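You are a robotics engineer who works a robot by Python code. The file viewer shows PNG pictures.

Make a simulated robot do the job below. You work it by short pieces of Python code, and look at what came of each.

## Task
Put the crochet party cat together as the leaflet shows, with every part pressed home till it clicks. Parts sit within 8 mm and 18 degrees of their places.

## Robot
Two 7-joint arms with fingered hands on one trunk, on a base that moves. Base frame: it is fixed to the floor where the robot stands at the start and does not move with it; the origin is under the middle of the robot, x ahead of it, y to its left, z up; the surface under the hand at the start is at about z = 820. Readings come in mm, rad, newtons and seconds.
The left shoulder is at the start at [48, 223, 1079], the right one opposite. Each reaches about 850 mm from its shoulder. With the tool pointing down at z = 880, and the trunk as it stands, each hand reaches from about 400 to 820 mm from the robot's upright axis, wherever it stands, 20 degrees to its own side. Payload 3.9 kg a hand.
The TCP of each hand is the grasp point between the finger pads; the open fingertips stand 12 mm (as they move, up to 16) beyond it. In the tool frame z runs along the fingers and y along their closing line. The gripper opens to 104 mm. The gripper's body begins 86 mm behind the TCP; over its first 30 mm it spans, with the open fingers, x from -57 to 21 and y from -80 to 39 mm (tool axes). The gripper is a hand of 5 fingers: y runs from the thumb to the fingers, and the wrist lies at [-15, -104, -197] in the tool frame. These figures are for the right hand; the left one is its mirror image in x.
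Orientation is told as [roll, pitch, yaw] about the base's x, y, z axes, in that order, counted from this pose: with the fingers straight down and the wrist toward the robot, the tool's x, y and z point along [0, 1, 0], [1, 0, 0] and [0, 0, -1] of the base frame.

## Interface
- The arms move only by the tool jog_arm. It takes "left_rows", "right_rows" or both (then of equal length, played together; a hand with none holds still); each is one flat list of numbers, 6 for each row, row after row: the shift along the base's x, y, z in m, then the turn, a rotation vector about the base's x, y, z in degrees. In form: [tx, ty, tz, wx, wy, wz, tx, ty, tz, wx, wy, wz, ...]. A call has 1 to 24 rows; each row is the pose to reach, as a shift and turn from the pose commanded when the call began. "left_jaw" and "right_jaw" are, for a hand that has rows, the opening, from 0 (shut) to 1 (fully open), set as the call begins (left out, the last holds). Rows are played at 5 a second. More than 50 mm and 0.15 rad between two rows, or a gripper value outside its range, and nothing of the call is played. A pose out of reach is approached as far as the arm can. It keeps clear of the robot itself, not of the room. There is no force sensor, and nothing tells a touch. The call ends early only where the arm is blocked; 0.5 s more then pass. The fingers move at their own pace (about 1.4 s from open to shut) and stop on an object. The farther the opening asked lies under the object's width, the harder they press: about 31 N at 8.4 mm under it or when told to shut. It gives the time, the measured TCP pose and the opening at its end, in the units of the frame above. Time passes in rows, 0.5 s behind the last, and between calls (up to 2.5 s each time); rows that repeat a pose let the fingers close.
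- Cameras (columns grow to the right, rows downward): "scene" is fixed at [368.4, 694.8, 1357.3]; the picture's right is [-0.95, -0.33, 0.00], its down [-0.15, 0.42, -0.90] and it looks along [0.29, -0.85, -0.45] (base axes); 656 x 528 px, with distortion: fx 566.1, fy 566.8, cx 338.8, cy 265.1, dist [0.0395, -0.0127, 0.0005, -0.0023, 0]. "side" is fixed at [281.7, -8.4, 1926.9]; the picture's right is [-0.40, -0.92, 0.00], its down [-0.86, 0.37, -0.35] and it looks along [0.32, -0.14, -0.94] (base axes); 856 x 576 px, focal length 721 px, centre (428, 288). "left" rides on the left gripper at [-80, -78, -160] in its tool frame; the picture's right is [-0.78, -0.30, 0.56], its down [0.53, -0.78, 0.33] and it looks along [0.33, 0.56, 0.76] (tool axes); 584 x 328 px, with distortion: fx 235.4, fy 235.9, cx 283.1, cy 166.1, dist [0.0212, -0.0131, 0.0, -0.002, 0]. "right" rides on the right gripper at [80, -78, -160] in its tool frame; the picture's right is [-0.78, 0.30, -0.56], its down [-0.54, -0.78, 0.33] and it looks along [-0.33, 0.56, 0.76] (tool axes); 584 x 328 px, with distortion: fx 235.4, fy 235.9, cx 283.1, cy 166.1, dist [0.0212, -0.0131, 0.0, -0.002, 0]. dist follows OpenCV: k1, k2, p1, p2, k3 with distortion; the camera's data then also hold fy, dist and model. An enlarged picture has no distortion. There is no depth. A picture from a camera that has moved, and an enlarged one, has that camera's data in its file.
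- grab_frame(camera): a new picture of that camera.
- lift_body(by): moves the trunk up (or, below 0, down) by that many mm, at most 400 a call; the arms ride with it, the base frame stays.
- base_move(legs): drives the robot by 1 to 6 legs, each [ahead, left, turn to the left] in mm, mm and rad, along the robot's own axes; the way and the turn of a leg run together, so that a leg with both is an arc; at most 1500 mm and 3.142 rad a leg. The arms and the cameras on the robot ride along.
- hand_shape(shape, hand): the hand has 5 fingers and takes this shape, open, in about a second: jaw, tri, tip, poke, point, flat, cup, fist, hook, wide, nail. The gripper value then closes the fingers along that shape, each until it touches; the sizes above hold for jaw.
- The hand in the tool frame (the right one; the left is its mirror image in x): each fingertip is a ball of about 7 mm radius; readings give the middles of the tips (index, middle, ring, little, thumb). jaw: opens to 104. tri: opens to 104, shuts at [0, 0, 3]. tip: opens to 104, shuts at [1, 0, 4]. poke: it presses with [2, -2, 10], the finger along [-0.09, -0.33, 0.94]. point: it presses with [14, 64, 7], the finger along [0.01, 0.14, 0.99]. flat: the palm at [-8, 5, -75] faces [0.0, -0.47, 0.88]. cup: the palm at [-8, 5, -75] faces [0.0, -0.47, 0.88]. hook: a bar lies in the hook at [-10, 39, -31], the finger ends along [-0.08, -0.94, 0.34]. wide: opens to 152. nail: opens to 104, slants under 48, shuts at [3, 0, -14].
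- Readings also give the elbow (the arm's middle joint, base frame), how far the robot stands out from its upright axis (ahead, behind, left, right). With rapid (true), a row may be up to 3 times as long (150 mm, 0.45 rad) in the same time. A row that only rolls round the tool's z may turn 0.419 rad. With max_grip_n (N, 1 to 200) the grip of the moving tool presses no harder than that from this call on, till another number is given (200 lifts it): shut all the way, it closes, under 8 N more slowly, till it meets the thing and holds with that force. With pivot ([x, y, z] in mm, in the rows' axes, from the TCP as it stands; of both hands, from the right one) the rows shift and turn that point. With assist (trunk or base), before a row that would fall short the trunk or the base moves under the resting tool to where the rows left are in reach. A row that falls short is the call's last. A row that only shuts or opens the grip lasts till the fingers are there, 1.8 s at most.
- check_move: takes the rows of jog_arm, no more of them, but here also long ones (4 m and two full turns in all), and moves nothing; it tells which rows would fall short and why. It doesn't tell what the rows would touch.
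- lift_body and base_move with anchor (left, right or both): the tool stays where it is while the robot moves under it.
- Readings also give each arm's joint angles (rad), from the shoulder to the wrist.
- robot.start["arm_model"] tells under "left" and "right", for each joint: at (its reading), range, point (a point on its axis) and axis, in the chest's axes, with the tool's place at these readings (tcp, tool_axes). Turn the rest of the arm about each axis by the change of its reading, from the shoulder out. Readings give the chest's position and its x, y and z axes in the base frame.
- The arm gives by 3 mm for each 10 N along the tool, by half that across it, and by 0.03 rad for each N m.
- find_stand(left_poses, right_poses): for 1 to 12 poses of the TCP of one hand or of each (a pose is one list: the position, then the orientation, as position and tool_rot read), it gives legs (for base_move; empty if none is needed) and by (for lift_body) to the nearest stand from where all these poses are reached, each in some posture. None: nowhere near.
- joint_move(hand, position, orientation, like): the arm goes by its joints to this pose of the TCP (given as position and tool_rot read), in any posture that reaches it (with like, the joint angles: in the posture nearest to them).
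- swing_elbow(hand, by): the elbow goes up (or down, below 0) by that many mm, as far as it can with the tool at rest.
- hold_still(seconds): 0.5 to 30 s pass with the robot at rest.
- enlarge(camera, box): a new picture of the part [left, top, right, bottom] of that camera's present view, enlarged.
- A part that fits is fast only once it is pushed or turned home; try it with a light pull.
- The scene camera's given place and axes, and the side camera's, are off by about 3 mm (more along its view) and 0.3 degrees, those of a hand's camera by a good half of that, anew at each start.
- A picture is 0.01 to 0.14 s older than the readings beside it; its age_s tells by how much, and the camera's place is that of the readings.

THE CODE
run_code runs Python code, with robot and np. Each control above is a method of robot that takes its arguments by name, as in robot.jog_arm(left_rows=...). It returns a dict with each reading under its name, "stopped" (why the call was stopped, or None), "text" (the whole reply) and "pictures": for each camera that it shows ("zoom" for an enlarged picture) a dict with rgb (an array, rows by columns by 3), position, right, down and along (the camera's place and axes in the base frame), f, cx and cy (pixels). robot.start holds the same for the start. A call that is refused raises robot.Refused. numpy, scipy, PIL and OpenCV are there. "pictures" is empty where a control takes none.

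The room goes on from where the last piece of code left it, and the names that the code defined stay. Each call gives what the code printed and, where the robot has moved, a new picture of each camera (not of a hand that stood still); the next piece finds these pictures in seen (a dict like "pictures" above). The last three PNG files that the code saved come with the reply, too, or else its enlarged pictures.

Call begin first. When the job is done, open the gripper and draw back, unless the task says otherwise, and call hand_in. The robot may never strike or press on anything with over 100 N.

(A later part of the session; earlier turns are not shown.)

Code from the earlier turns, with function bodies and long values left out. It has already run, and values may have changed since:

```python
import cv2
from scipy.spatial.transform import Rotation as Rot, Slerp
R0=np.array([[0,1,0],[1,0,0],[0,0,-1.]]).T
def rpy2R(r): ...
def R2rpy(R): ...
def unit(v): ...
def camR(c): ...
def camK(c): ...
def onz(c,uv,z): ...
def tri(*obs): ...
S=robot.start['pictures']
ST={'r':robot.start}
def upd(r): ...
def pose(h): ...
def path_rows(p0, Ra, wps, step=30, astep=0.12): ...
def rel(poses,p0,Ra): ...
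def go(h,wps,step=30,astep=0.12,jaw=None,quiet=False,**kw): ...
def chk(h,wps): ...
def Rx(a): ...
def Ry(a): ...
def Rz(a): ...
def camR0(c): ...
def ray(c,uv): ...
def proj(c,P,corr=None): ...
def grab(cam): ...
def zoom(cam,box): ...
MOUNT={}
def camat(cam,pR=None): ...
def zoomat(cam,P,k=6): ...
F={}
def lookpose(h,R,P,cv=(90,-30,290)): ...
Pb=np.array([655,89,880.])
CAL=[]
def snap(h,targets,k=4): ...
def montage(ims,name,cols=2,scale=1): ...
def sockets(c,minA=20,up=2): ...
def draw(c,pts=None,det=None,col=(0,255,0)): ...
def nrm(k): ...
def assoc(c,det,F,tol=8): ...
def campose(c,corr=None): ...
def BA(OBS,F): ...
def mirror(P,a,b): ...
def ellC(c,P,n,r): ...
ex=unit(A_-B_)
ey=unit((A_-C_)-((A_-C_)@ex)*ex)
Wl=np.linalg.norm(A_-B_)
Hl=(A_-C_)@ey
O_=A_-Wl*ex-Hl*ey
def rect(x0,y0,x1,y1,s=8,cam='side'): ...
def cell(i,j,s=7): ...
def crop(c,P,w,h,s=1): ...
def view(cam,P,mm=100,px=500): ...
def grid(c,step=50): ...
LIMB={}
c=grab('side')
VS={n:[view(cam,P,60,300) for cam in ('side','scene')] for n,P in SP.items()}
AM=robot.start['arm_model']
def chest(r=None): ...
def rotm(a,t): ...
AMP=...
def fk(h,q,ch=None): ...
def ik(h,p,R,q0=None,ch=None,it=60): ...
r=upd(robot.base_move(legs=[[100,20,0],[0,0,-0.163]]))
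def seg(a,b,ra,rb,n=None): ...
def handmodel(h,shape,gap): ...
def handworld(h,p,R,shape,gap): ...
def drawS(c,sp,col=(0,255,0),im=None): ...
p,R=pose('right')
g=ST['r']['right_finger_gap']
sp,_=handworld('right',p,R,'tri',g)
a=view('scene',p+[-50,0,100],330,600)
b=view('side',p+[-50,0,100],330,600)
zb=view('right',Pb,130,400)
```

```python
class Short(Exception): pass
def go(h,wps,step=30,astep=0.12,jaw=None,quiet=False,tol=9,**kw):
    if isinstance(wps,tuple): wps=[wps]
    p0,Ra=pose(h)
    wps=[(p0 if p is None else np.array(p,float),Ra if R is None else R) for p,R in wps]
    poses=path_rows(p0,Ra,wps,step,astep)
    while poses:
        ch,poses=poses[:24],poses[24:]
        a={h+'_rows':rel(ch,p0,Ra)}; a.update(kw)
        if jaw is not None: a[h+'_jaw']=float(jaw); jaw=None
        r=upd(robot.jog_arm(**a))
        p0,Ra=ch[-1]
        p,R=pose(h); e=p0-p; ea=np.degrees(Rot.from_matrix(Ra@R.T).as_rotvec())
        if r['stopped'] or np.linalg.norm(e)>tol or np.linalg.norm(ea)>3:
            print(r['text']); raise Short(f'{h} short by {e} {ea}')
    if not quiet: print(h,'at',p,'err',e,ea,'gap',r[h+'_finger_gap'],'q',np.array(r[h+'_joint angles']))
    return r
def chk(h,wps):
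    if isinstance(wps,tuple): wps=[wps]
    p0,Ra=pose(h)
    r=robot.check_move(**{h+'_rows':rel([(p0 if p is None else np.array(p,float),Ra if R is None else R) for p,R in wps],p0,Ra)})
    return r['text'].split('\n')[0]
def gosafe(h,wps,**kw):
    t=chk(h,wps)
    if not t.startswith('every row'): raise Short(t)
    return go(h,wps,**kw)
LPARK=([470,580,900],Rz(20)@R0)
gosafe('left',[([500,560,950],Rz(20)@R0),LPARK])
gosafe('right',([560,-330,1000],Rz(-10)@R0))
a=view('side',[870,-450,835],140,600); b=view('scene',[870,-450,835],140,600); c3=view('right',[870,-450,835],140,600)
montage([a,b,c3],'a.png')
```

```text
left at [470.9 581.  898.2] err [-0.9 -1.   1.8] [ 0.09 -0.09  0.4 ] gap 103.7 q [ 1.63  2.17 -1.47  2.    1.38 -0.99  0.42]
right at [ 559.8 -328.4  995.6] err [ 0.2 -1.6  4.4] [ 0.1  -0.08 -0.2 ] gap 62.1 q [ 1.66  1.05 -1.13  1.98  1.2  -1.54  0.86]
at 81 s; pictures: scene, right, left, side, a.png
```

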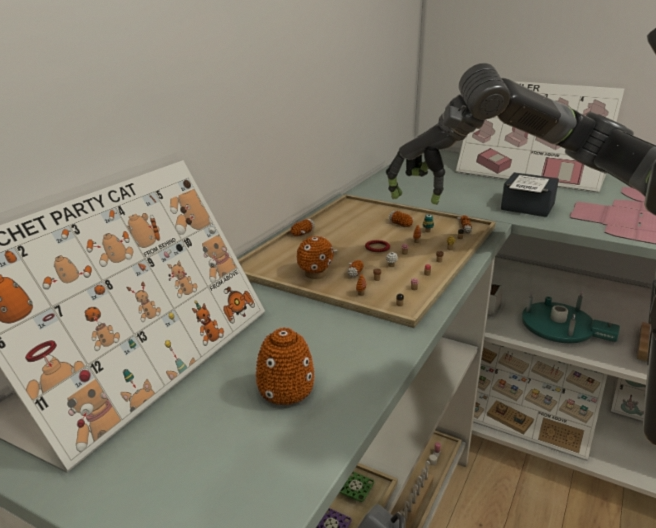

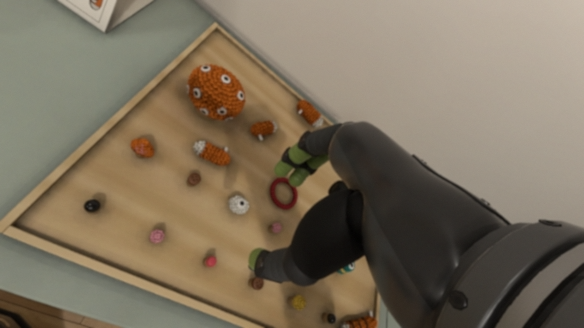

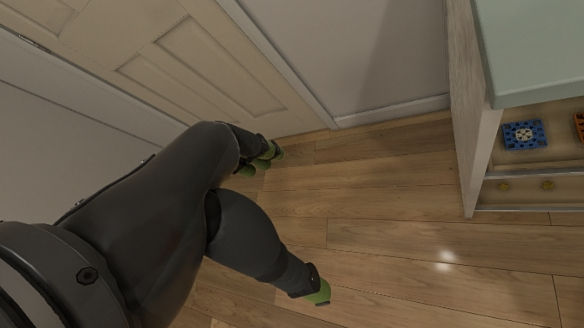

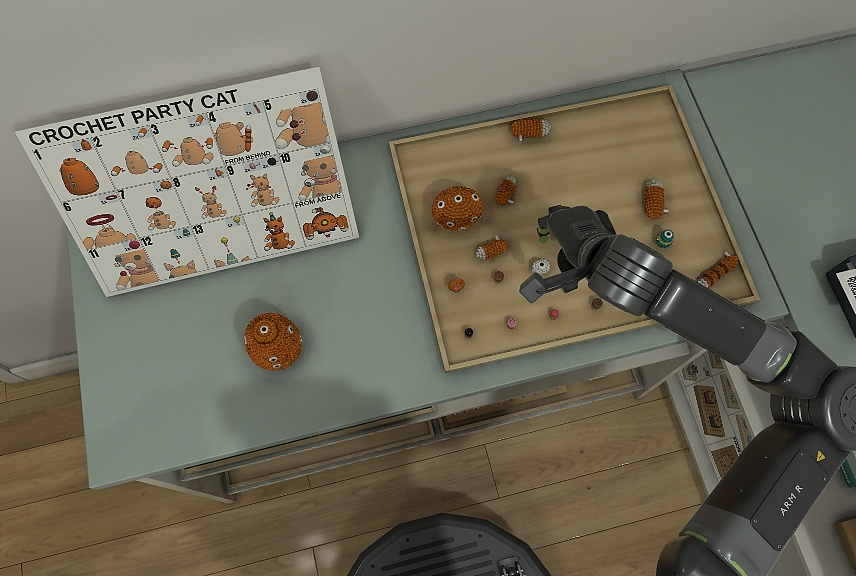

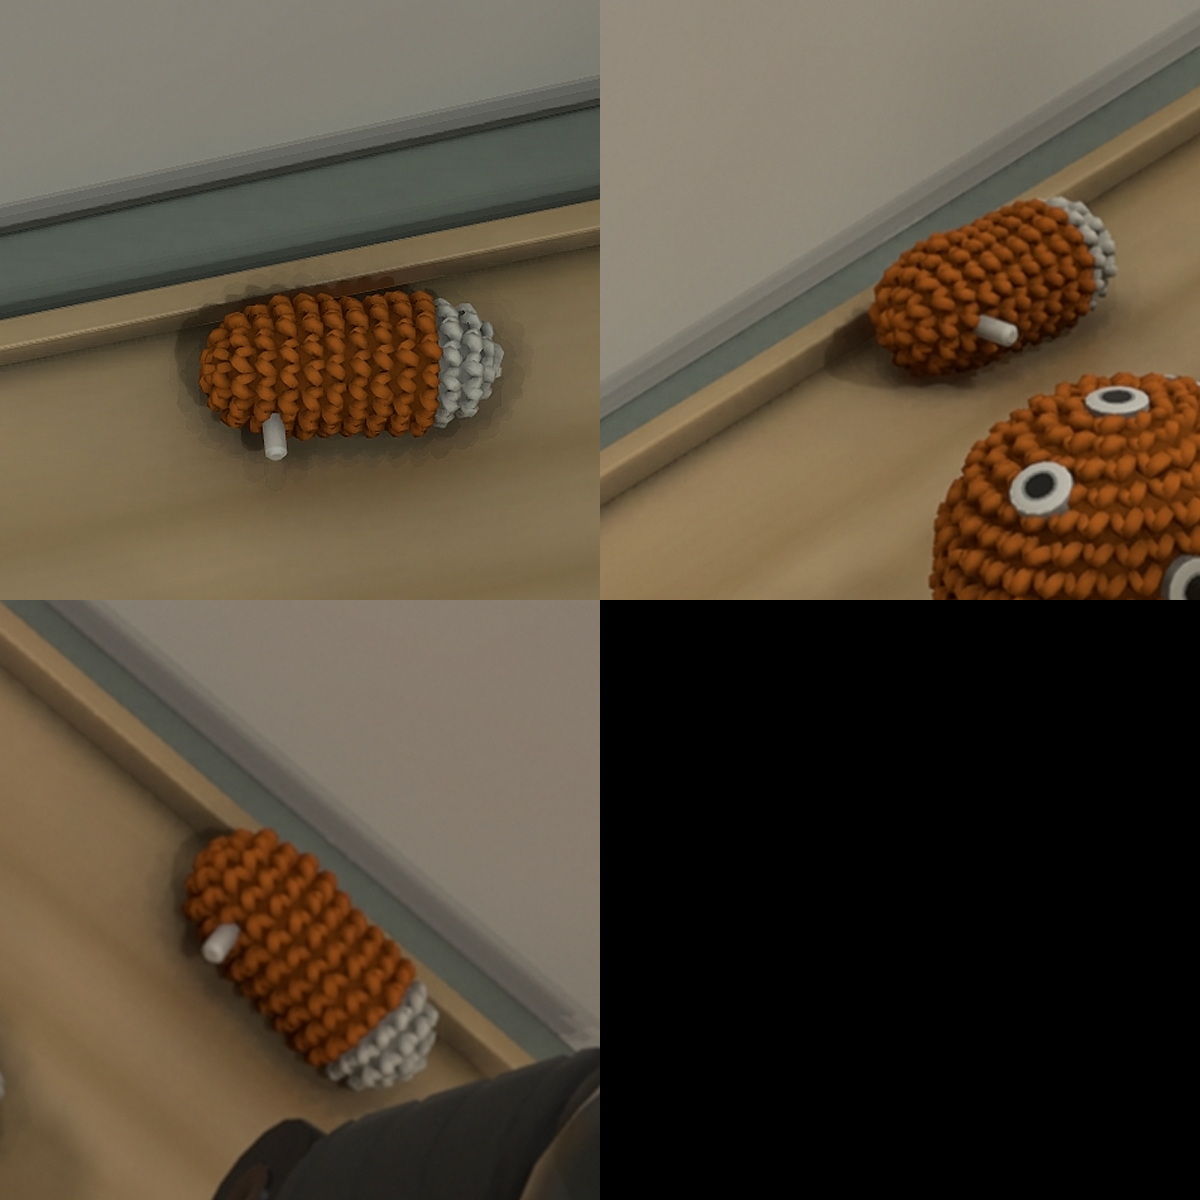

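```python
YAW=-9.34; TX=Rz(YAW)[:,0]; TY=Rz(YAW)[:,1]
def hline(c1,l1,c2,l2):
    best=None
    for z in np.arange(810,850,0.1):
        A=[onz(c1,u,z) for u in l1];B=[onz(c2,u,z) for u in l2]
        d=unit(A[1]-A[0]); n=np.array([-d[1],d[0],0]); e=abs(((B[0]+B[1])/2-A[0])@n)
        if best is None or e<best[0]: best=(e,round(z,1),[round(x@TX,1) for x in A+B])
    return best[1:]
print('rim outer',hline(a,[(0,319),(600,201)],b,[(0,459),(600,108)]))
print('floor inner',hline(a,[(0,366),(600,247)],b,[(0,503),(600,150)]))
print('wall foot',hline(a,[(0,236),(600,107)],b,[(0,424),(600,72)]))
print('legA',LIMB['legA']['hip']@TX,LIMB['legA']['foot']@TX)
print(tri((a,(276,453)),(b,(410,338)),(c3,(213,354))))
# small parts: top centres
T={}
for n,(u1,u2) in dict(btnA=((151,153),(155,152)),btnB=((156,156),(159,149)),muz=((165,137),(158,111)),hat=((172,132),(172,61)),nose=((160,146),(149,143))).items():
    T[n],e=tri((VS[n][0],u1),(VS[n][1],u2)); print(n,T[n],e)
    # sleeve foot
def zon(c,uv,P):
    o,d=ray(c,uv); t=((P-o)[:2]@d[:2])/(d[:2]@d[:2]); return o+d*t
print('floor',zon(VS['btnA'][1],(152,238),T['btnA']),zon(VS['nose'][1],(144,233),T['nose']))
```

```text
rim outer (np.float64(828.0), [np.float64(948.0), np.float64(944.7), np.float64(950.8), np.float64(940.8)])
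floor inner (np.float64(825.0), [np.float64(937.5), np.float64(934.4), np.float64(941.3), np.float64(930.1)])
wall foot (np.float64(811.0), [np.float64(980.6), np.float64(980.4), np.float64(984.6), np.float64(976.2)])
legA 914.1486726495771 901.6622912905556
(array([ 832.23, -424.68,  841.4 ]), [0.26, 0.43, 0.59])
btnA [ 617.08 -280.12  847.98] [0.13, 0.13]
btnB [ 513.11 -403.4   848.25] [0.03, 0.03]
muz [ 604.49 -348.77  856.37] [0.16, 0.16]
hat [ 566.93 -555.72  869.23] [0.14, 0.14]
nose [ 525.59 -334.21  848.67] [0.43, 0.43]
floor [ 616.96 -280.15  828.56] [ 525.58 -334.22  828.53]
at 81 s; pictures: none, as the robot has not moved
```

```python
ZT=821.0
def tab(X,Y,z): return TX*X+TY*Y+np.array([0,0,z])
def totab(P): return np.array([P@TX,P@TY,P[2]])
def base_xy():
    b=ST['r']['robot x, y, heading']; return totab(np.array([b[0],b[1],0]))[:2],b[2]
def base_to(X,Y,**kw):
    (x,y),th=base_xy(); d=Rz(-np.degrees(th))@(TX*(X-x)+TY*(Y-y))
    r=upd(robot.base_move(legs=[[float(d[0]),float(d[1]),0.0]],**kw)); print('base',base_xy())
c=grab('side')
tr=[totab(onz(c,u,836)) for u in [(389,141),(668,86),(445,371),(759,300)]]; print(np.array(tr)); print([totab(onz(c,u,821)) for u in [(90,487),(785,316)]])
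OB={}
for n,r_ in dict(legA=16,legB=16,armA=13,armB=13,tail=11).items():
    l=LIMB[n]; d=unit(l['foot']-l['hip']); OB[n]=np.array(seg(l['hip']+d*r_,l['foot']-d*r_,r_,r_)+[list(l['tip'])+[3]])
SPos={}
for n,(uv,z) in dict(earA=((160,130),869),chkA=((161,146),848),earB=((173,136),869),eyeA=((158,151),848),chkB=((160,153),848),pom=((160,146),852),eyeB=((149,146),848),collar=((157,152),831)).items():
    SPos[n]=onz(VS[n][0],uv,z)
SPos.update(T)
for n,P in SPos.items():
    top=dict(earA=872,earB=872,hat=869,muz=857,pom=858).get(n,849); r_=dict(earA=13,earB=13,hat=14,muz=14,pom=9).get(n,8)
    if n=='collar': OB[n]=np.array([[P[0]+24*np.cos(t),P[1]+24*np.sin(t),831,4.5] for t in np.linspace(0,6.28,24)])
    else: OB[n]=np.array(seg([P[0],P[1],832],[P[0],P[1],top-r_],r_,r_))
OB['head']=np.array([[742.5,-262.1,871,39]]+[list(np.array([742.5,-262.1,871])+s*TY*8)+[36] for s in (-1,1)])
def bodyspheres(C):
    out=[]
    for z,r_ in [(8,37),(18,41),(30,42),(42,41),(54,38),(66,34),(76,29),(83,22),(94,15)]:
        for t in np.linspace(0,2*np.pi,max(8,int(r_*0.9)),endpoint=False): out.append([C[0]+(r_-6)*np.cos(t),C[1]+(r_-6)*np.sin(t),ZT+z,6])
    return np.array(out)
OB['body']=bodyspheres(F['neck'])
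nl=np.cross(ex,ey); nl*=-np.sign(nl@TX)
def clear(sp,lab=None,skip=(),extra=None,n=4):
    res=[]; t=np.c_[sp[:,:3]@TX,sp[:,:3]@TY,sp[:,2]]; r=sp[:,3]
    def box(lo,hi): return np.linalg.norm(np.maximum(np.maximum(np.array(lo)-t,t-np.array(hi)),0),axis=1)-r
    D={'table':box([484,-2000,0],[1000,500,ZT]),'wall':972-t[:,0]-r,'tray':box([532,-583,0],[945,-62,828])}
    D['rim']=np.min([box([532,-583,0],[540,-62,837]),box([936,-583,0],[945,-62,837]),box([532,-70,0],[945,-62,837]),box([532,-583,0],[945,-575,837])],0)
    q=sp[:,:3]-O_; D['leaflet']=np.linalg.norm(np.c_[np.maximum(np.maximum(-q@ex,q@ex-Wl),0),np.maximum(np.maximum(-q@ey,q@ey-Hl),0),np.maximum(q@nl,0)],axis=1)-r
    for k,o in {**OB,**(extra or {})}.items():
        D[k]=(np.linalg.norm(sp[:,None,:3]-o[None,:,:3],axis=2)-r[:,None]-o[None,:,3]).min(1)
    for k,d in D.items():
        if k in skip: continue
        i=d.argmin(); res.append((round(float(d[i]),1),k,lab[i] if lab else ''))
    return sorted(res)[:n]
def hclear(h,p,R,shape,gap,**kw): return clear(*handworld(h,np.array(p,float),R,shape,gap),**kw)
base_to(100,-110)
l=LIMB['legB']; cB=(l['hip']+l['foot'])/2
Rg=Rz(60.2)@R0; pg=cB+[0,0,3]
print(hclear('right',pg,Rg,'tri',52)); print(chk('right',[(pg+[0,0,120],Rg),(pg,Rg)]))
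print(ik('right',pg,Rg)[:3])
```

```text
[[ 946.87  -61.86  836.  ]
 [ 935.7  -574.24  836.  ]
 [ 526.44  -53.42  836.  ]
 [ 516.37 -571.3   836.  ]]
[array([487.92, 500.92, 821.  ]), array([ 483.98, -609.5 ,  821.  ])]
base (array([ 101.74, -104.68]), -0.161)
[(5.6, 'tray', 'mtip'), (9.5, 'legB', 'ttip'), (12.6, 'table', 'mtip'), (55.1, 'hat', 'ttip')]
every row is in reach
(array([ 1.44,  0.71, -1.  ,  0.69,  1.76, -1.49, -1.3 ]), np.float64(0.0010052796890653599), np.float64(0.0003290960714809254))
at 83 s; pictures: scene, right, left, side
```

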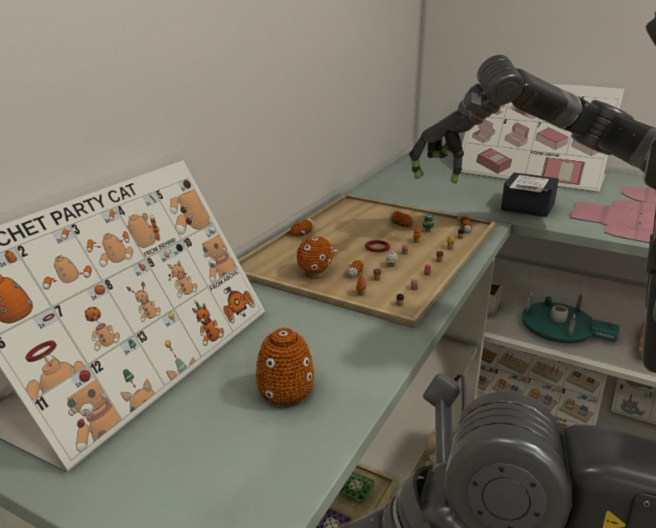

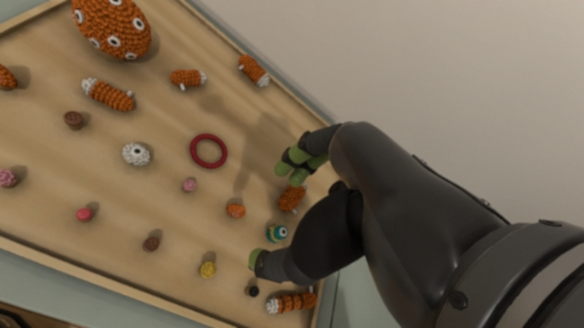

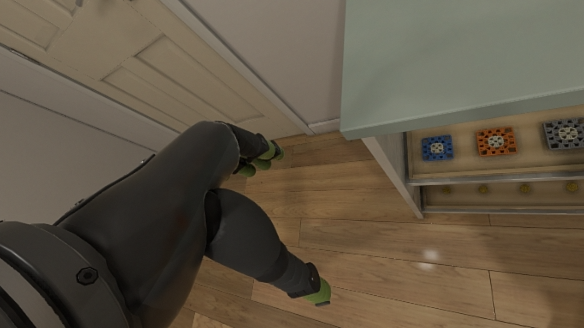

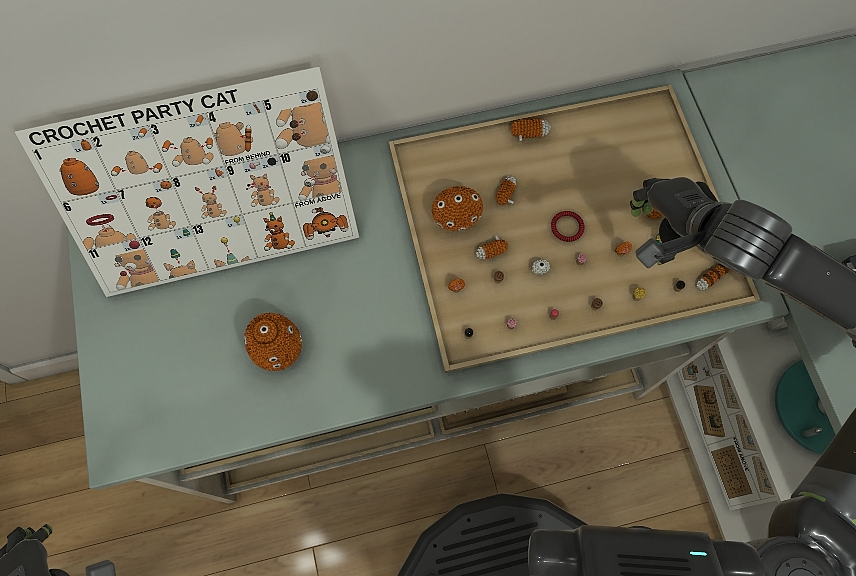

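```python
for h in MOUNT:
    cs=[c for c in CAL if c['name']==h]
    t=np.mean([c['pose'][1].T@(c['position']-c['pose'][0]) for c in cs],0)
    Rm=Rot.from_matrix([c['pose'][1].T@camR0(c) for c in cs]); MOUNT[h]=(t,Rm.mean().as_matrix())
    print(h,t,(Rm*Rm.mean().inv()).as_rotvec().std(0)*1000)
MOUNT['left']=(np.array([-79.7,-77.8,-160.]),MOUNT['left'][1]); MOUNT['right']=(np.array([79.7,-78.4,-160.3]),MOUNT['right'][1])
def campose2tool(c):
    h=c['name']; R=camR0(c)@MOUNT[h][1].T; return np.array(c['position'])-R@MOUNT[h][0],R
def mpose(h):
    p,R=pose(h); p2,R2=campose2tool(grab(h))
    return (p+p2)/2,Rot.from_matrix([R,R2]).mean().as_matrix()
def nudge(h,d=(0,0,0),rv=(0,0,0),n=1,hold=0,**kw):
    rows=[]
    for i in range(1,n+1): rows+=list(np.array(d,float)*i/n/1000)+list(np.array(rv,float)*i/n)
    rows+=rows[-6:]*hold
    a={h+'_rows':[float(x) for x in rows]}; a.update(kw)
    return upd(robot.jog_arm(**a))
def settle(h,p,R,tol=0.9,tries=2):
    for i in range(tries+1):
        P,Q=mpose(h); e=np.array(p)-P; ea=np.degrees(Rot.from_matrix(R@Q.T).as_rotvec())
        if (np.linalg.norm(e)<tol and np.linalg.norm(ea)<0.5) or i==tries: break
        nudge(h,e,ea,n=1,hold=1)
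    print('settle',h,P,e,ea)
    return P,Q
def jaw(h,gap=None,val=None,**kw):
    v=val if val is not None else gap/(152 if ST['r'][h+'_shape']=='wide' else 104)
    a={h+'_rows':[0]*6,h+'_jaw':float(v)}; a.update(kw); r=upd(robot.jog_arm(**a))
    print(h,'gap',r[h+'_finger_gap'],r[h+'_fingertips']); return r
gosafe('right',(pg+[0,0,90],Rg),jaw=54/104)
go('right',(pg+[0,0,35],Rg)); settle('right',pg+[0,0,35],Rg)
p,R=pose('right')
tipsw=np.array(ST['r']['right_fingertips'])@R.T+p
ims=[view(cam,cB+[0,0,20],130,500) for cam in ('scene','right')]
montage([drawS(c,np.vstack([np.c_[tipsw,[7]*5][[0,1,4]],OB['legB'][[0,-2,-1]]])) for c in ims],'a.png')
```

```text
left [ -79.81  -77.3  -159.81] [0.64 0.79 1.07]
right [  79.51  -78.88 -160.49] [1.08 1.22 1.58]
right at [ 639.5 -578.5  934.2] err [-0.28 -0.94  0.43] [-0.08 -0.02 -0.08] gap 53.8 q [ 1.61  0.71 -1.02  0.71  1.76 -1.61 -1.2 ]
right at [ 637.2 -580.1  879.3] err [2.02 0.66 0.33] [-0.08 -0.02 -0.08] gap 53.8 q [ 1.51  0.74 -1.05  0.75  1.8  -1.52 -1.24]
settle right [ 640.25 -579.    878.64] [-1.03 -0.44  0.99] [-0.05 -0.09  0.  ]
at 88 s; pictures: scene, right, side, a.png
```

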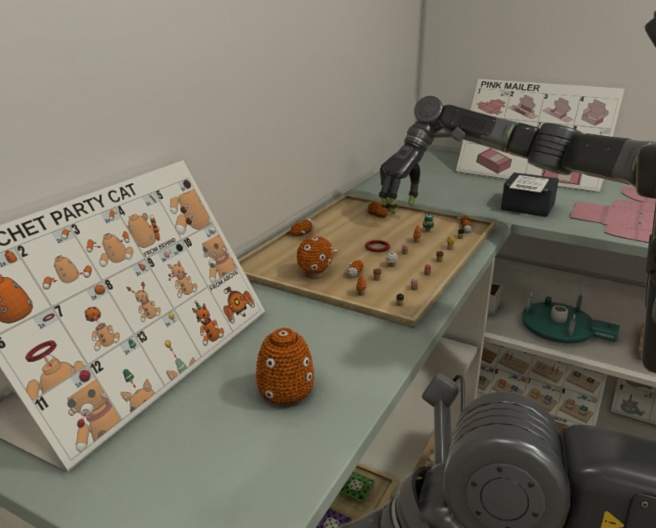

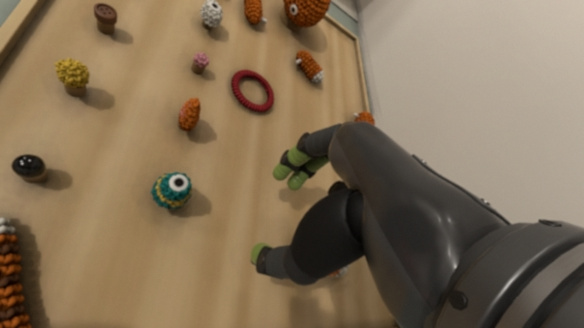

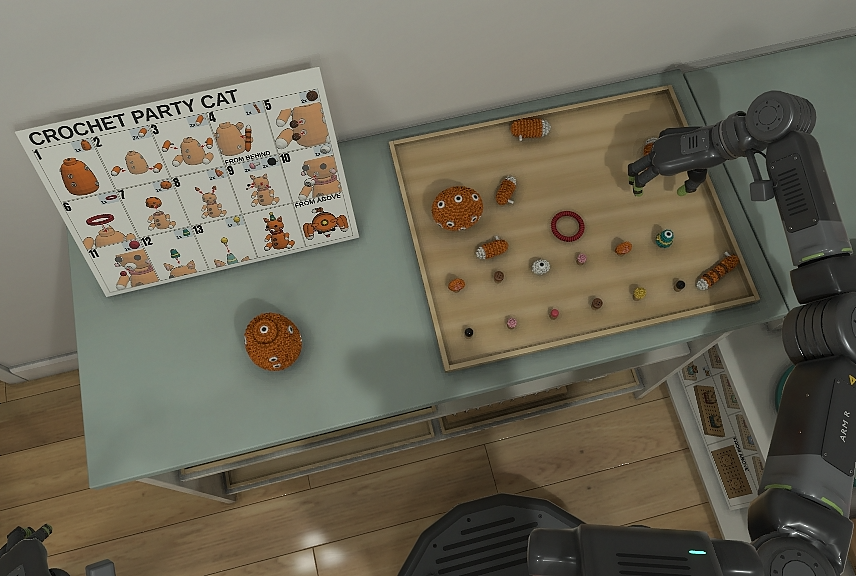

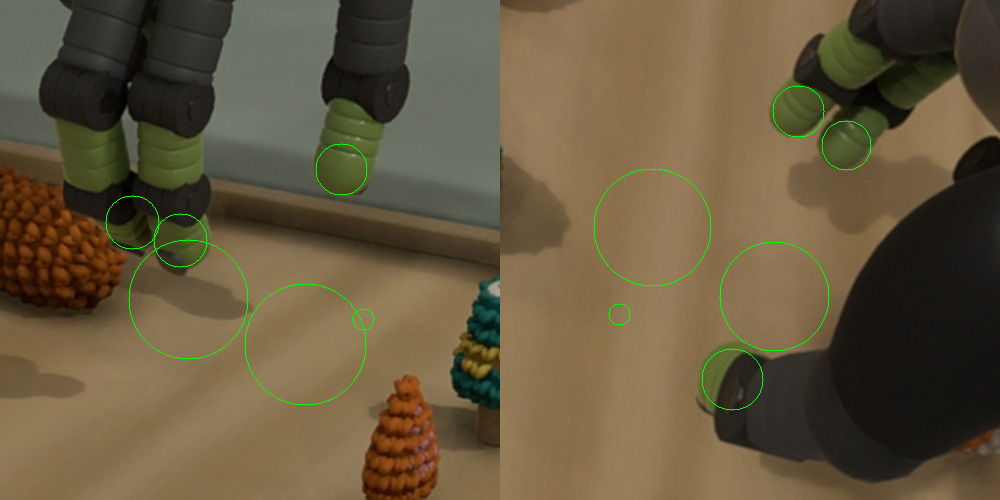

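```python
go('right',(pg+[0,0,110],Rg))
gosafe('right',([520,-480,1000],Rz(0)@R0))
c=grab('side'); d=np.abs(c['rgb'].astype(int)-S['side']['rgb'].astype(int)).sum(2)
Pn=onz(c,(650,150),841.6)
vv=[view(cam,Pn,130,600) for cam in ('side','scene')]
montage(vv,'a.png')
```

```text
right at [ 637.7 -577.3  955.1] err [ 1.52 -2.14 -0.47] [0.58 0.33 0.21] gap 53.8 q [ 1.65  0.73 -1.03  0.74  1.76 -1.63 -1.16]
right at [ 520.5 -482.1 1000.3] err [-0.5  2.1 -0.3] [-0.29  0.34  0.06] gap 53.8 q [ 1.64  1.17 -1.07  2.01  1.34 -1.45  0.65]
at 92 s; pictures: scene, right, side, a.png
```

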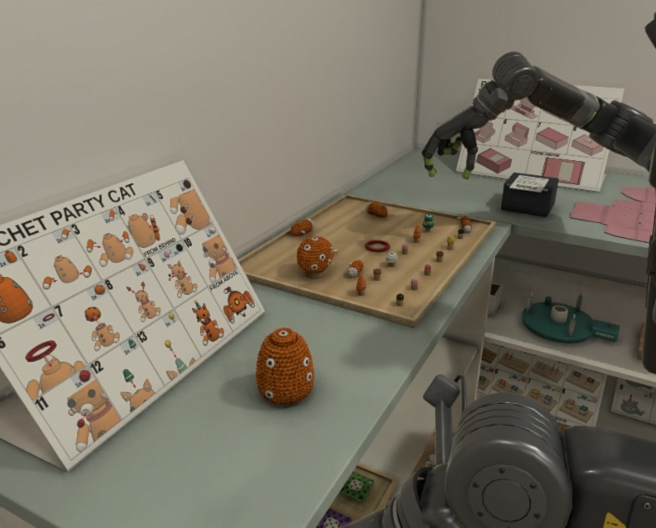

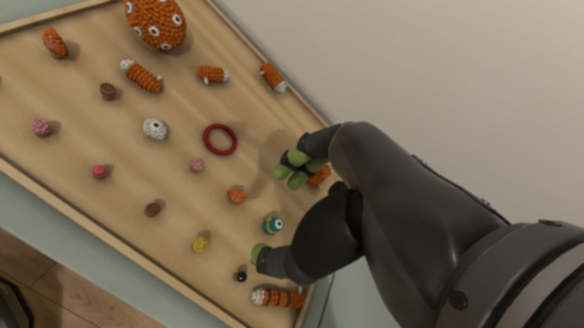

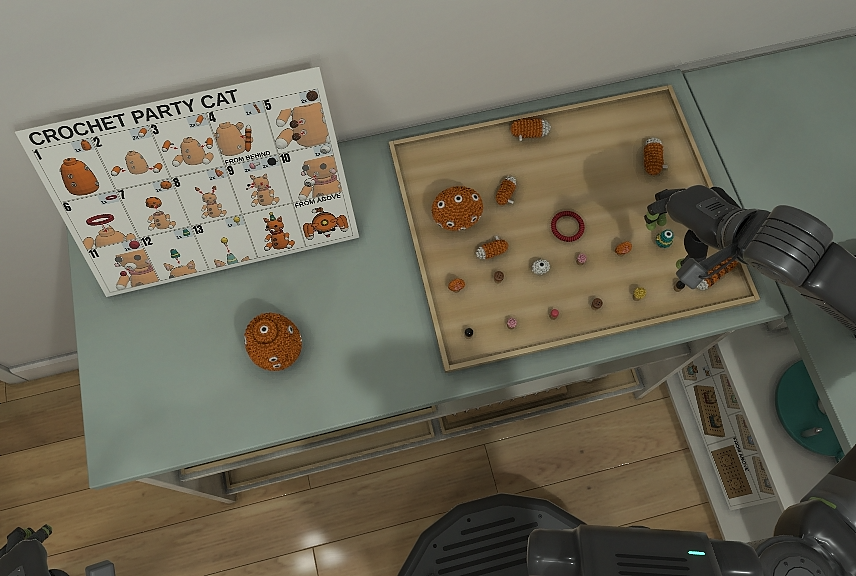

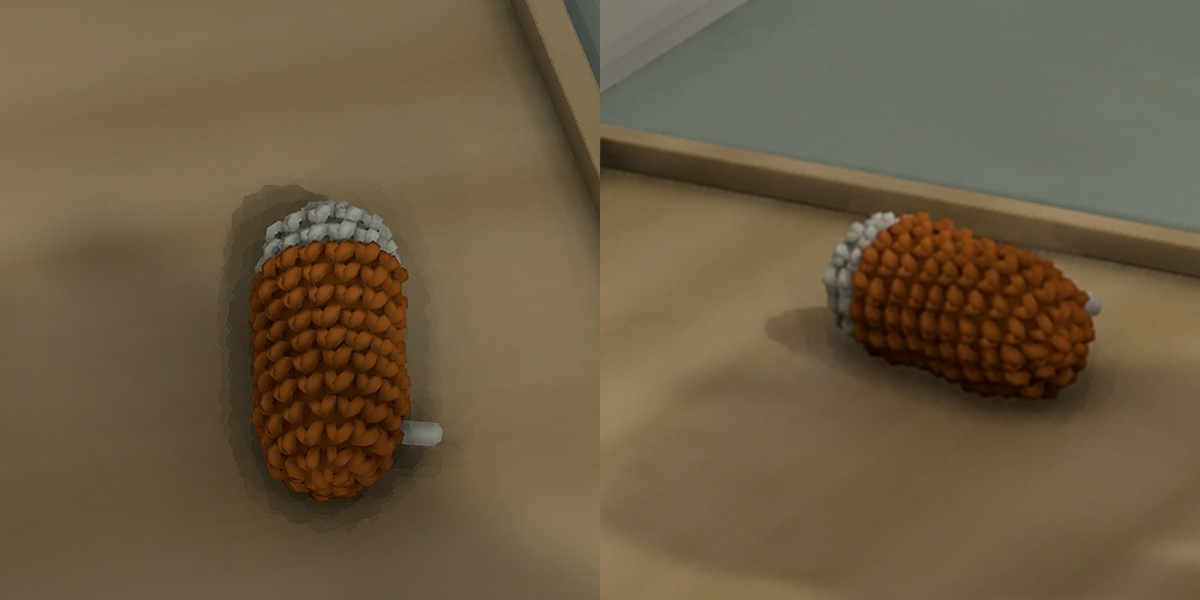

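```python
def setlimb(n,hip,foot,tip,r_):
    LIMB[n]=dict(tip=tip,hip=hip,foot=foot); d=unit(foot-hip)
    OB[n]=np.array(seg(hip+d*r_,foot-d*r_,r_,r_)+[list(tip)+[3]])
    pd=tip-(hip+d*((tip-hip)@d))
    print(n,'centre',(hip+foot)/2,'len',np.linalg.norm(foot-hip).round(1),'az',np.degrees(np.arctan2(d[1],d[0])).round(1),'peg',pd,'at',((tip-hip)@d).round(1))
t,e=tri((vv[0],(440,434)),(vv[1],(497,305))); print(t,e)
setlimb('legB',onz(vv[0],(330,500),841.6),onz(vv[0],(328,203),841.6),t,16)
l=LIMB['legB']; cB=(l['hip']+l['foot'])/2
Rg=Rz(-29.3)@R0; pg=cB+[0,0,3]
print(hclear('right',pg,Rg,'tri',92))
gosafe('right',(pg+[0,0,70],Rg),jaw=92/104)
go('right',(pg+[0,0,30],Rg)); settle('right',pg+[0,0,30],Rg,tol=1.5)
def tipsW(h):
    p,R=pose(h); return np.array(ST['r'][h+'_fingertips'])@R.T+p
ims=[view(cam,cB+[0,0,15],140,500) for cam in ('scene','right')]
montage([drawS(c,np.vstack([np.c_[tipsW('right'),[7]*5][[0,1,4]],OB['legB'][[0,-2,-1]]])) for c in ims],'a.png')
```

```text
[ 684.39 -631.46  841.5 ] [0.17, 0.17]
legB centre [ 711.97 -619.78  841.6 ] len 73.5 az -29.3 peg [-11.57 -20.65  -0.1 ] at 18.4
[(5.6, 'tray', 'mtip'), (8.8, 'legB', 'ttip'), (12.6, 'table', 'mtip'), (46.0, 'rim', 'mtip')]
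right at [ 712.1 -615.9  916.8] err [-0.13 -3.88 -2.2 ] [-0.21 -0.02 -0.19] gap 93.1 q [ 1.59  0.73 -1.21  1.03  0.98 -1.24  0.64]
right at [ 714.1 -620.9  874.2] err [-2.13  1.12  0.4 ] [ 0.44  0.08 -0.02] gap 93.1 q [ 1.54  0.73 -1.25  1.02  0.97 -1.15  0.66]
settle right [ 711.89 -618.82  873.9 ] [ 0.08 -0.96  0.7 ] [-0.23 -0.19 -0.13]
at 96 s; pictures: scene, right, side, a.png
```

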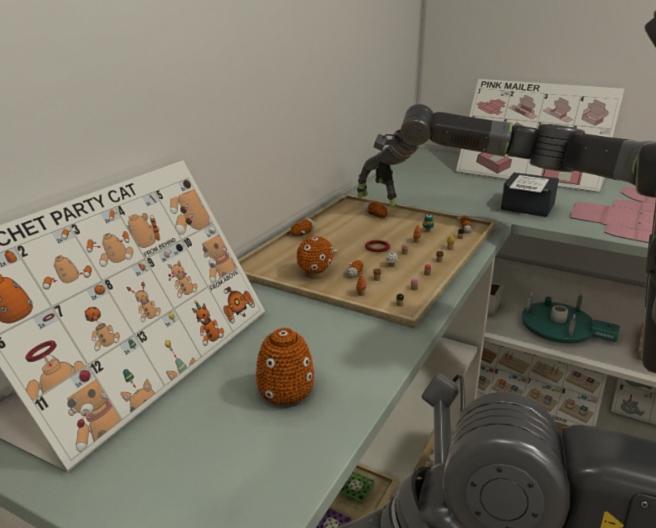

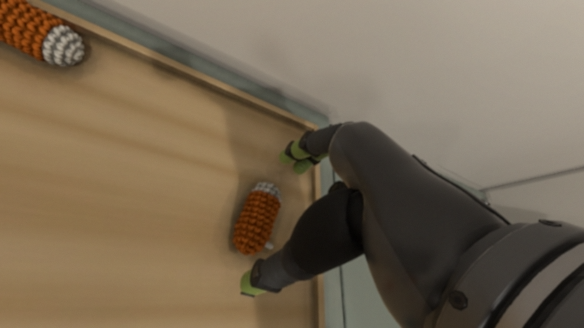

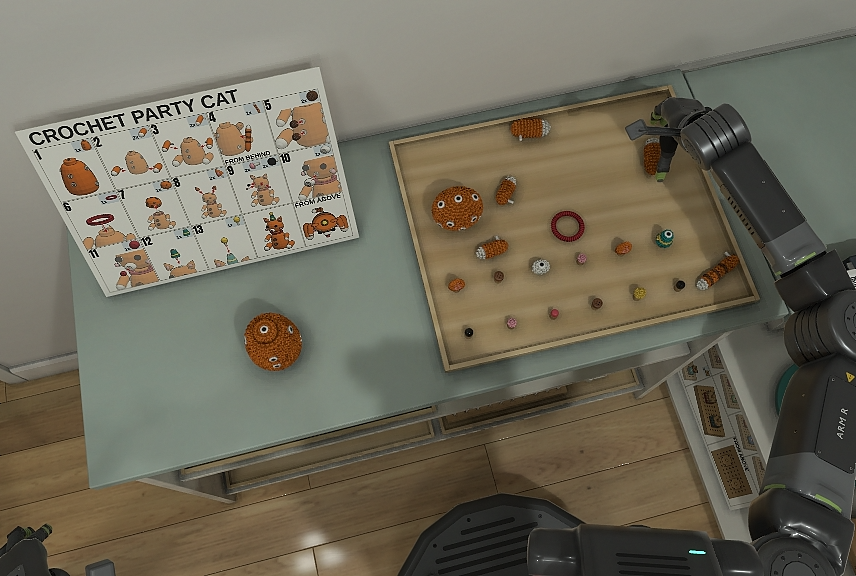

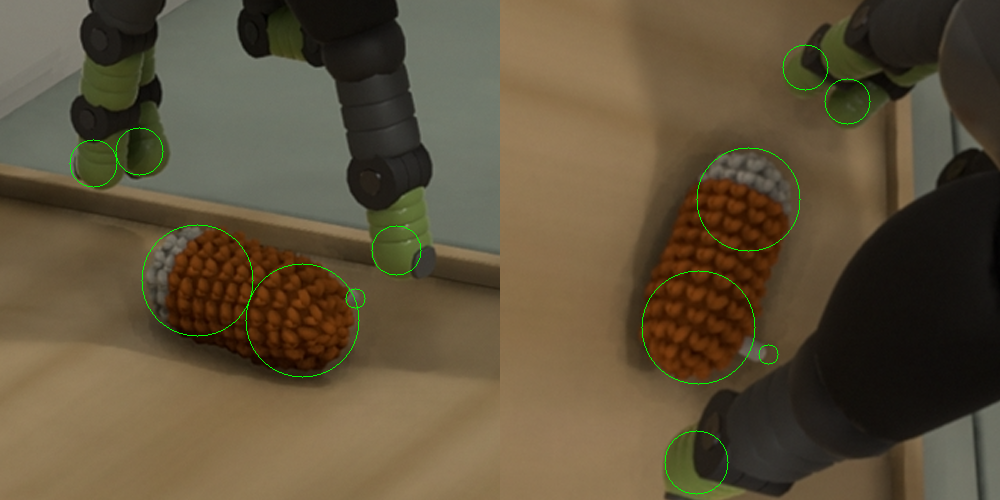

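```python
nudge('right',[0,-0.7,-30],n=4,hold=1); print(mpose('right')[0],pg)
jaw('right',val=0.45,max_grip_n=12)
a=[view(cam,cB+[0,0,5],120,400) for cam in ('scene','right')]
nudge('right',[0,0,40],n=4); r=ST['r']; print(r['right_finger_gap'],r['right_fingertips'])
b=[view(cam,cB+[0,0,45],120,400) for cam in ('scene','right')]
montage(a+b,'a.png')
```

```text
[ 711.63 -621.38  843.14] [ 711.97 -619.78  844.6 ]
right gap 60.4 [[9.1, 38.2, 4.2], [-9.2, 31.8, 2.2], [-24.8, -6.5, -59.8], [-35.4, -7.0, -66.2], [0.0, -39.5, 3.7]]
57.6 [[8.2, 39.4, 4.0], [-9.6, 31.2, 2.1], [-24.7, -5.4, -66.3], [-37.4, -4.9, -71.4], [-0.5, -38.5, 3.1]]
at 100 s; pictures: scene, right, side, a.png
```

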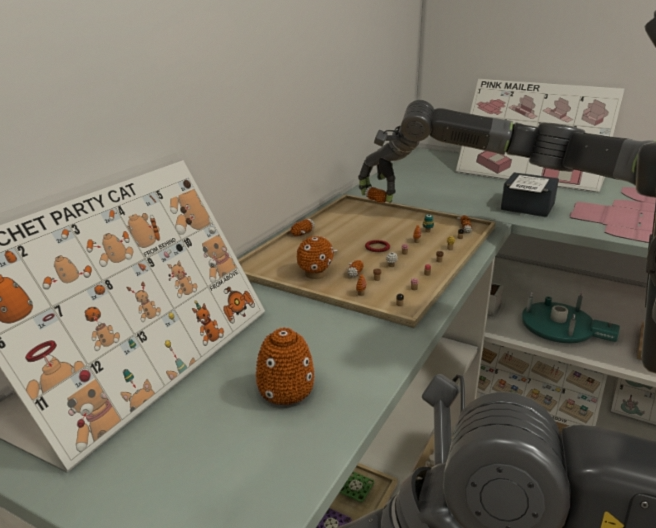

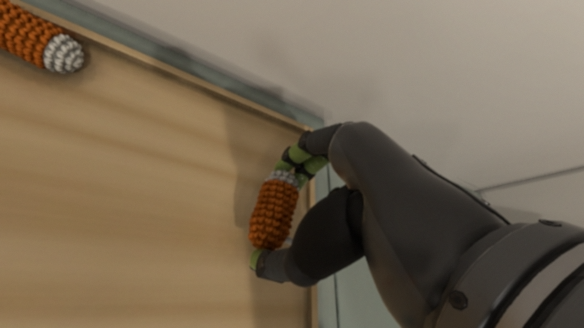

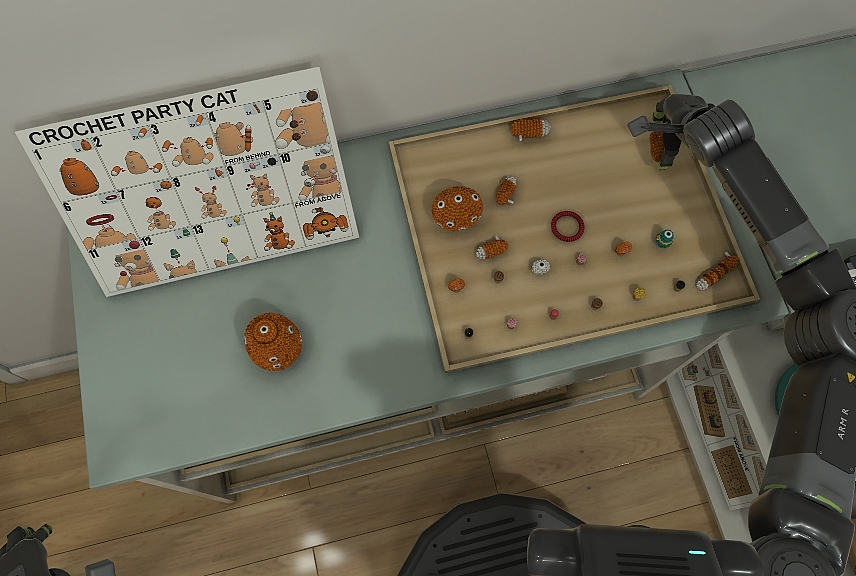

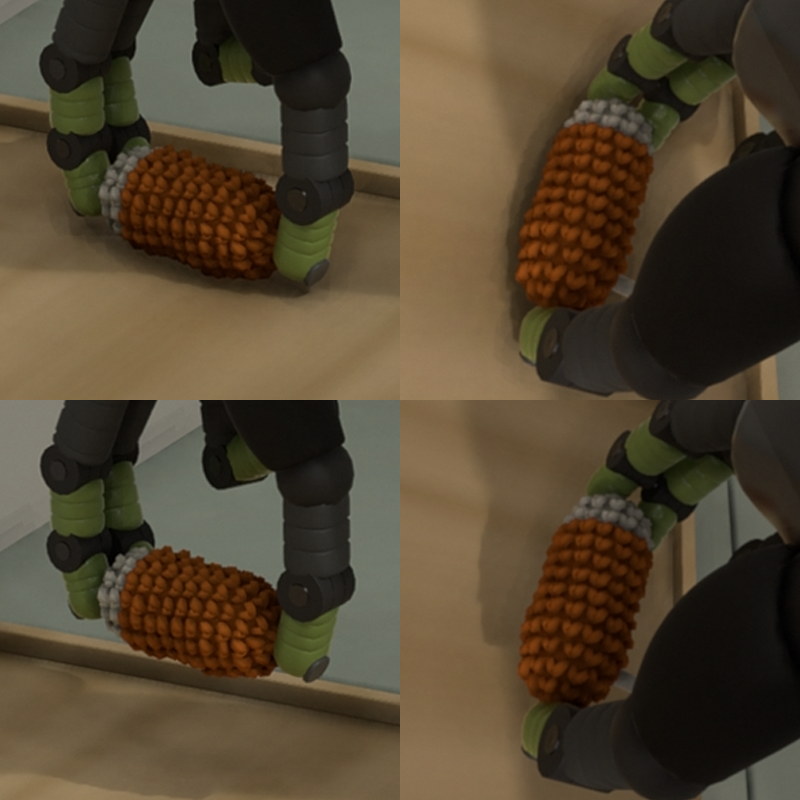

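```python
Rp=Rz(100)@R0; pp=tab(600,35,838.5)
print(hclear('right',pp,Rp,'tri',85))
wps=[([700,-600,990],Rg),([600,-330,1000],Rz(35)@R0),(pp+[0,0,140],Rp)]
gosafe('right',wps,step=25,astep=0.1)
print(ST['r']['right_fingertips'])
gosafe('right',(pp+[0,0,15],Rp),step=20); settle('right',pp+[0,0,15],Rp,tol=1.5,tries=1)
a=[view(cam,pp+[0,0,10],120,500) for cam in ('scene','right')]; montage(a,'a.png')
```

```text
[(6.5, 'table', 'mtip'), (40.4, 'rim', 'ttip'), (42.9, 'tray', 'ttip'), (64.9, 'body', 'mtip')]
right at [595.2 -61.6 979.5] err [ 2.53 -1.24 -1.  ] [ 0.11 -0.27  0.13] gap 57.1 q [ 1.68 -0.05 -1.14  1.    1.81 -1.49 -0.83]
[[8.2, 39.4, 4.0], [-8.5, 30.7, 4.4], [-24.7, -5.4, -66.3], [-37.4, -4.9, -71.4], [-0.9, -38.0, 2.4]]
right at [600.1 -62.7 850. ] err [-2.37 -0.14  3.5 ] [0.03 0.18 0.25] gap 57.1 q [ 1.5  -0.01 -1.3   1.05  1.77 -1.29 -0.93]
settle right [596.18 -62.41 854.84] [ 1.54 -0.43 -1.34] [-0.43 -0.04 -0.27]
at 110 s; pictures: scene, right, side, a.png
```

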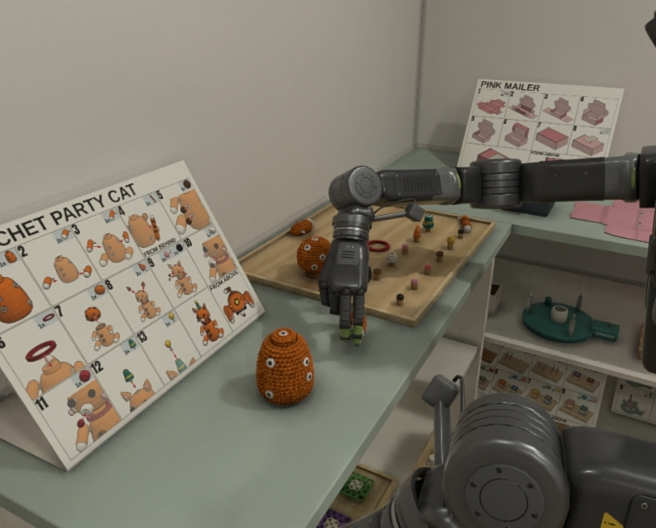

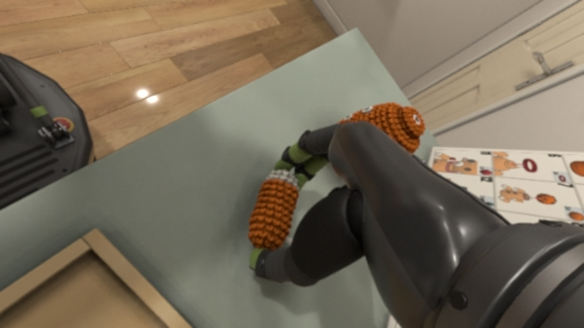

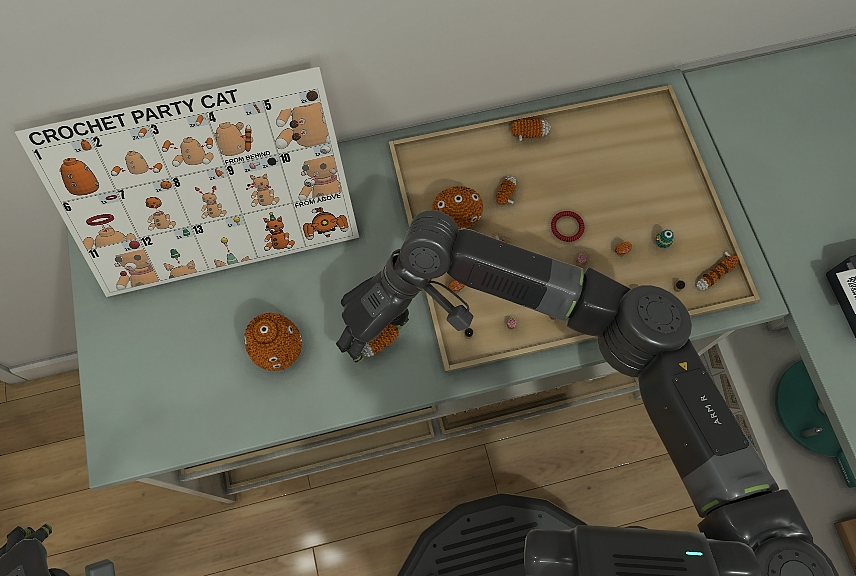

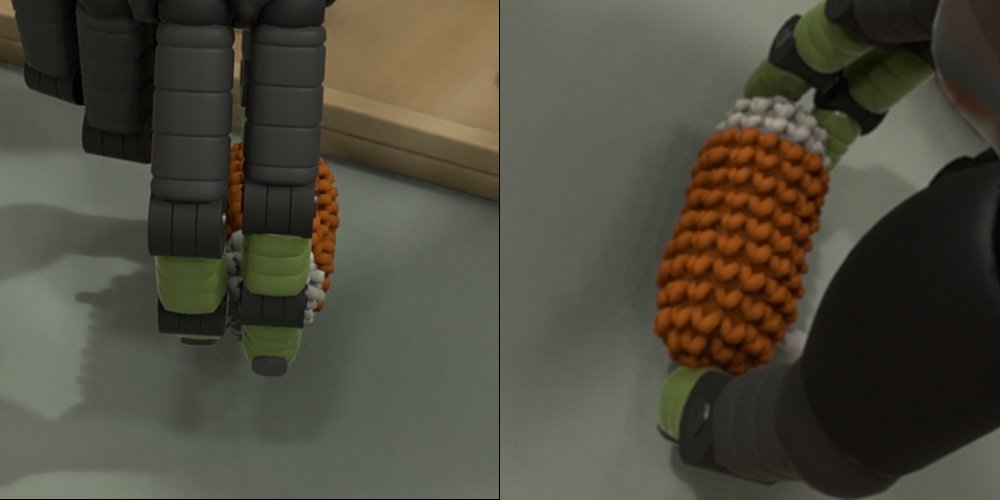

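```python
nudge('right',[0,0,-17],n=3,hold=1); print(mpose('right')[0])
jaw('right',gap=90)
nudge('right',[0,0,70],n=4)
gosafe('right',([560,-220,980],Rz(20)@R0))
vv=[view(cam,pp,120,600) for cam in ('side','scene','right')]
montage(vv,'a.png')
```

```text
[597.23 -63.73 838.28]
right gap 91.0 [[9.0, 51.4, 3.6], [-8.9, 52.9, 4.1], [-25.4, -6.1, -56.6], [-36.4, -7.9, -61.8], [-0.4, -53.1, 3.4]]
right at [ 560.6 -217.2  981.8] err [-0.6 -2.8 -1.8] [-0.22  0.1   0.29] gap 91.0 q [ 1.83  0.54 -1.39  1.93  1.25 -1.35  0.92]
at 117 s; pictures: scene, right, side, a.png
```

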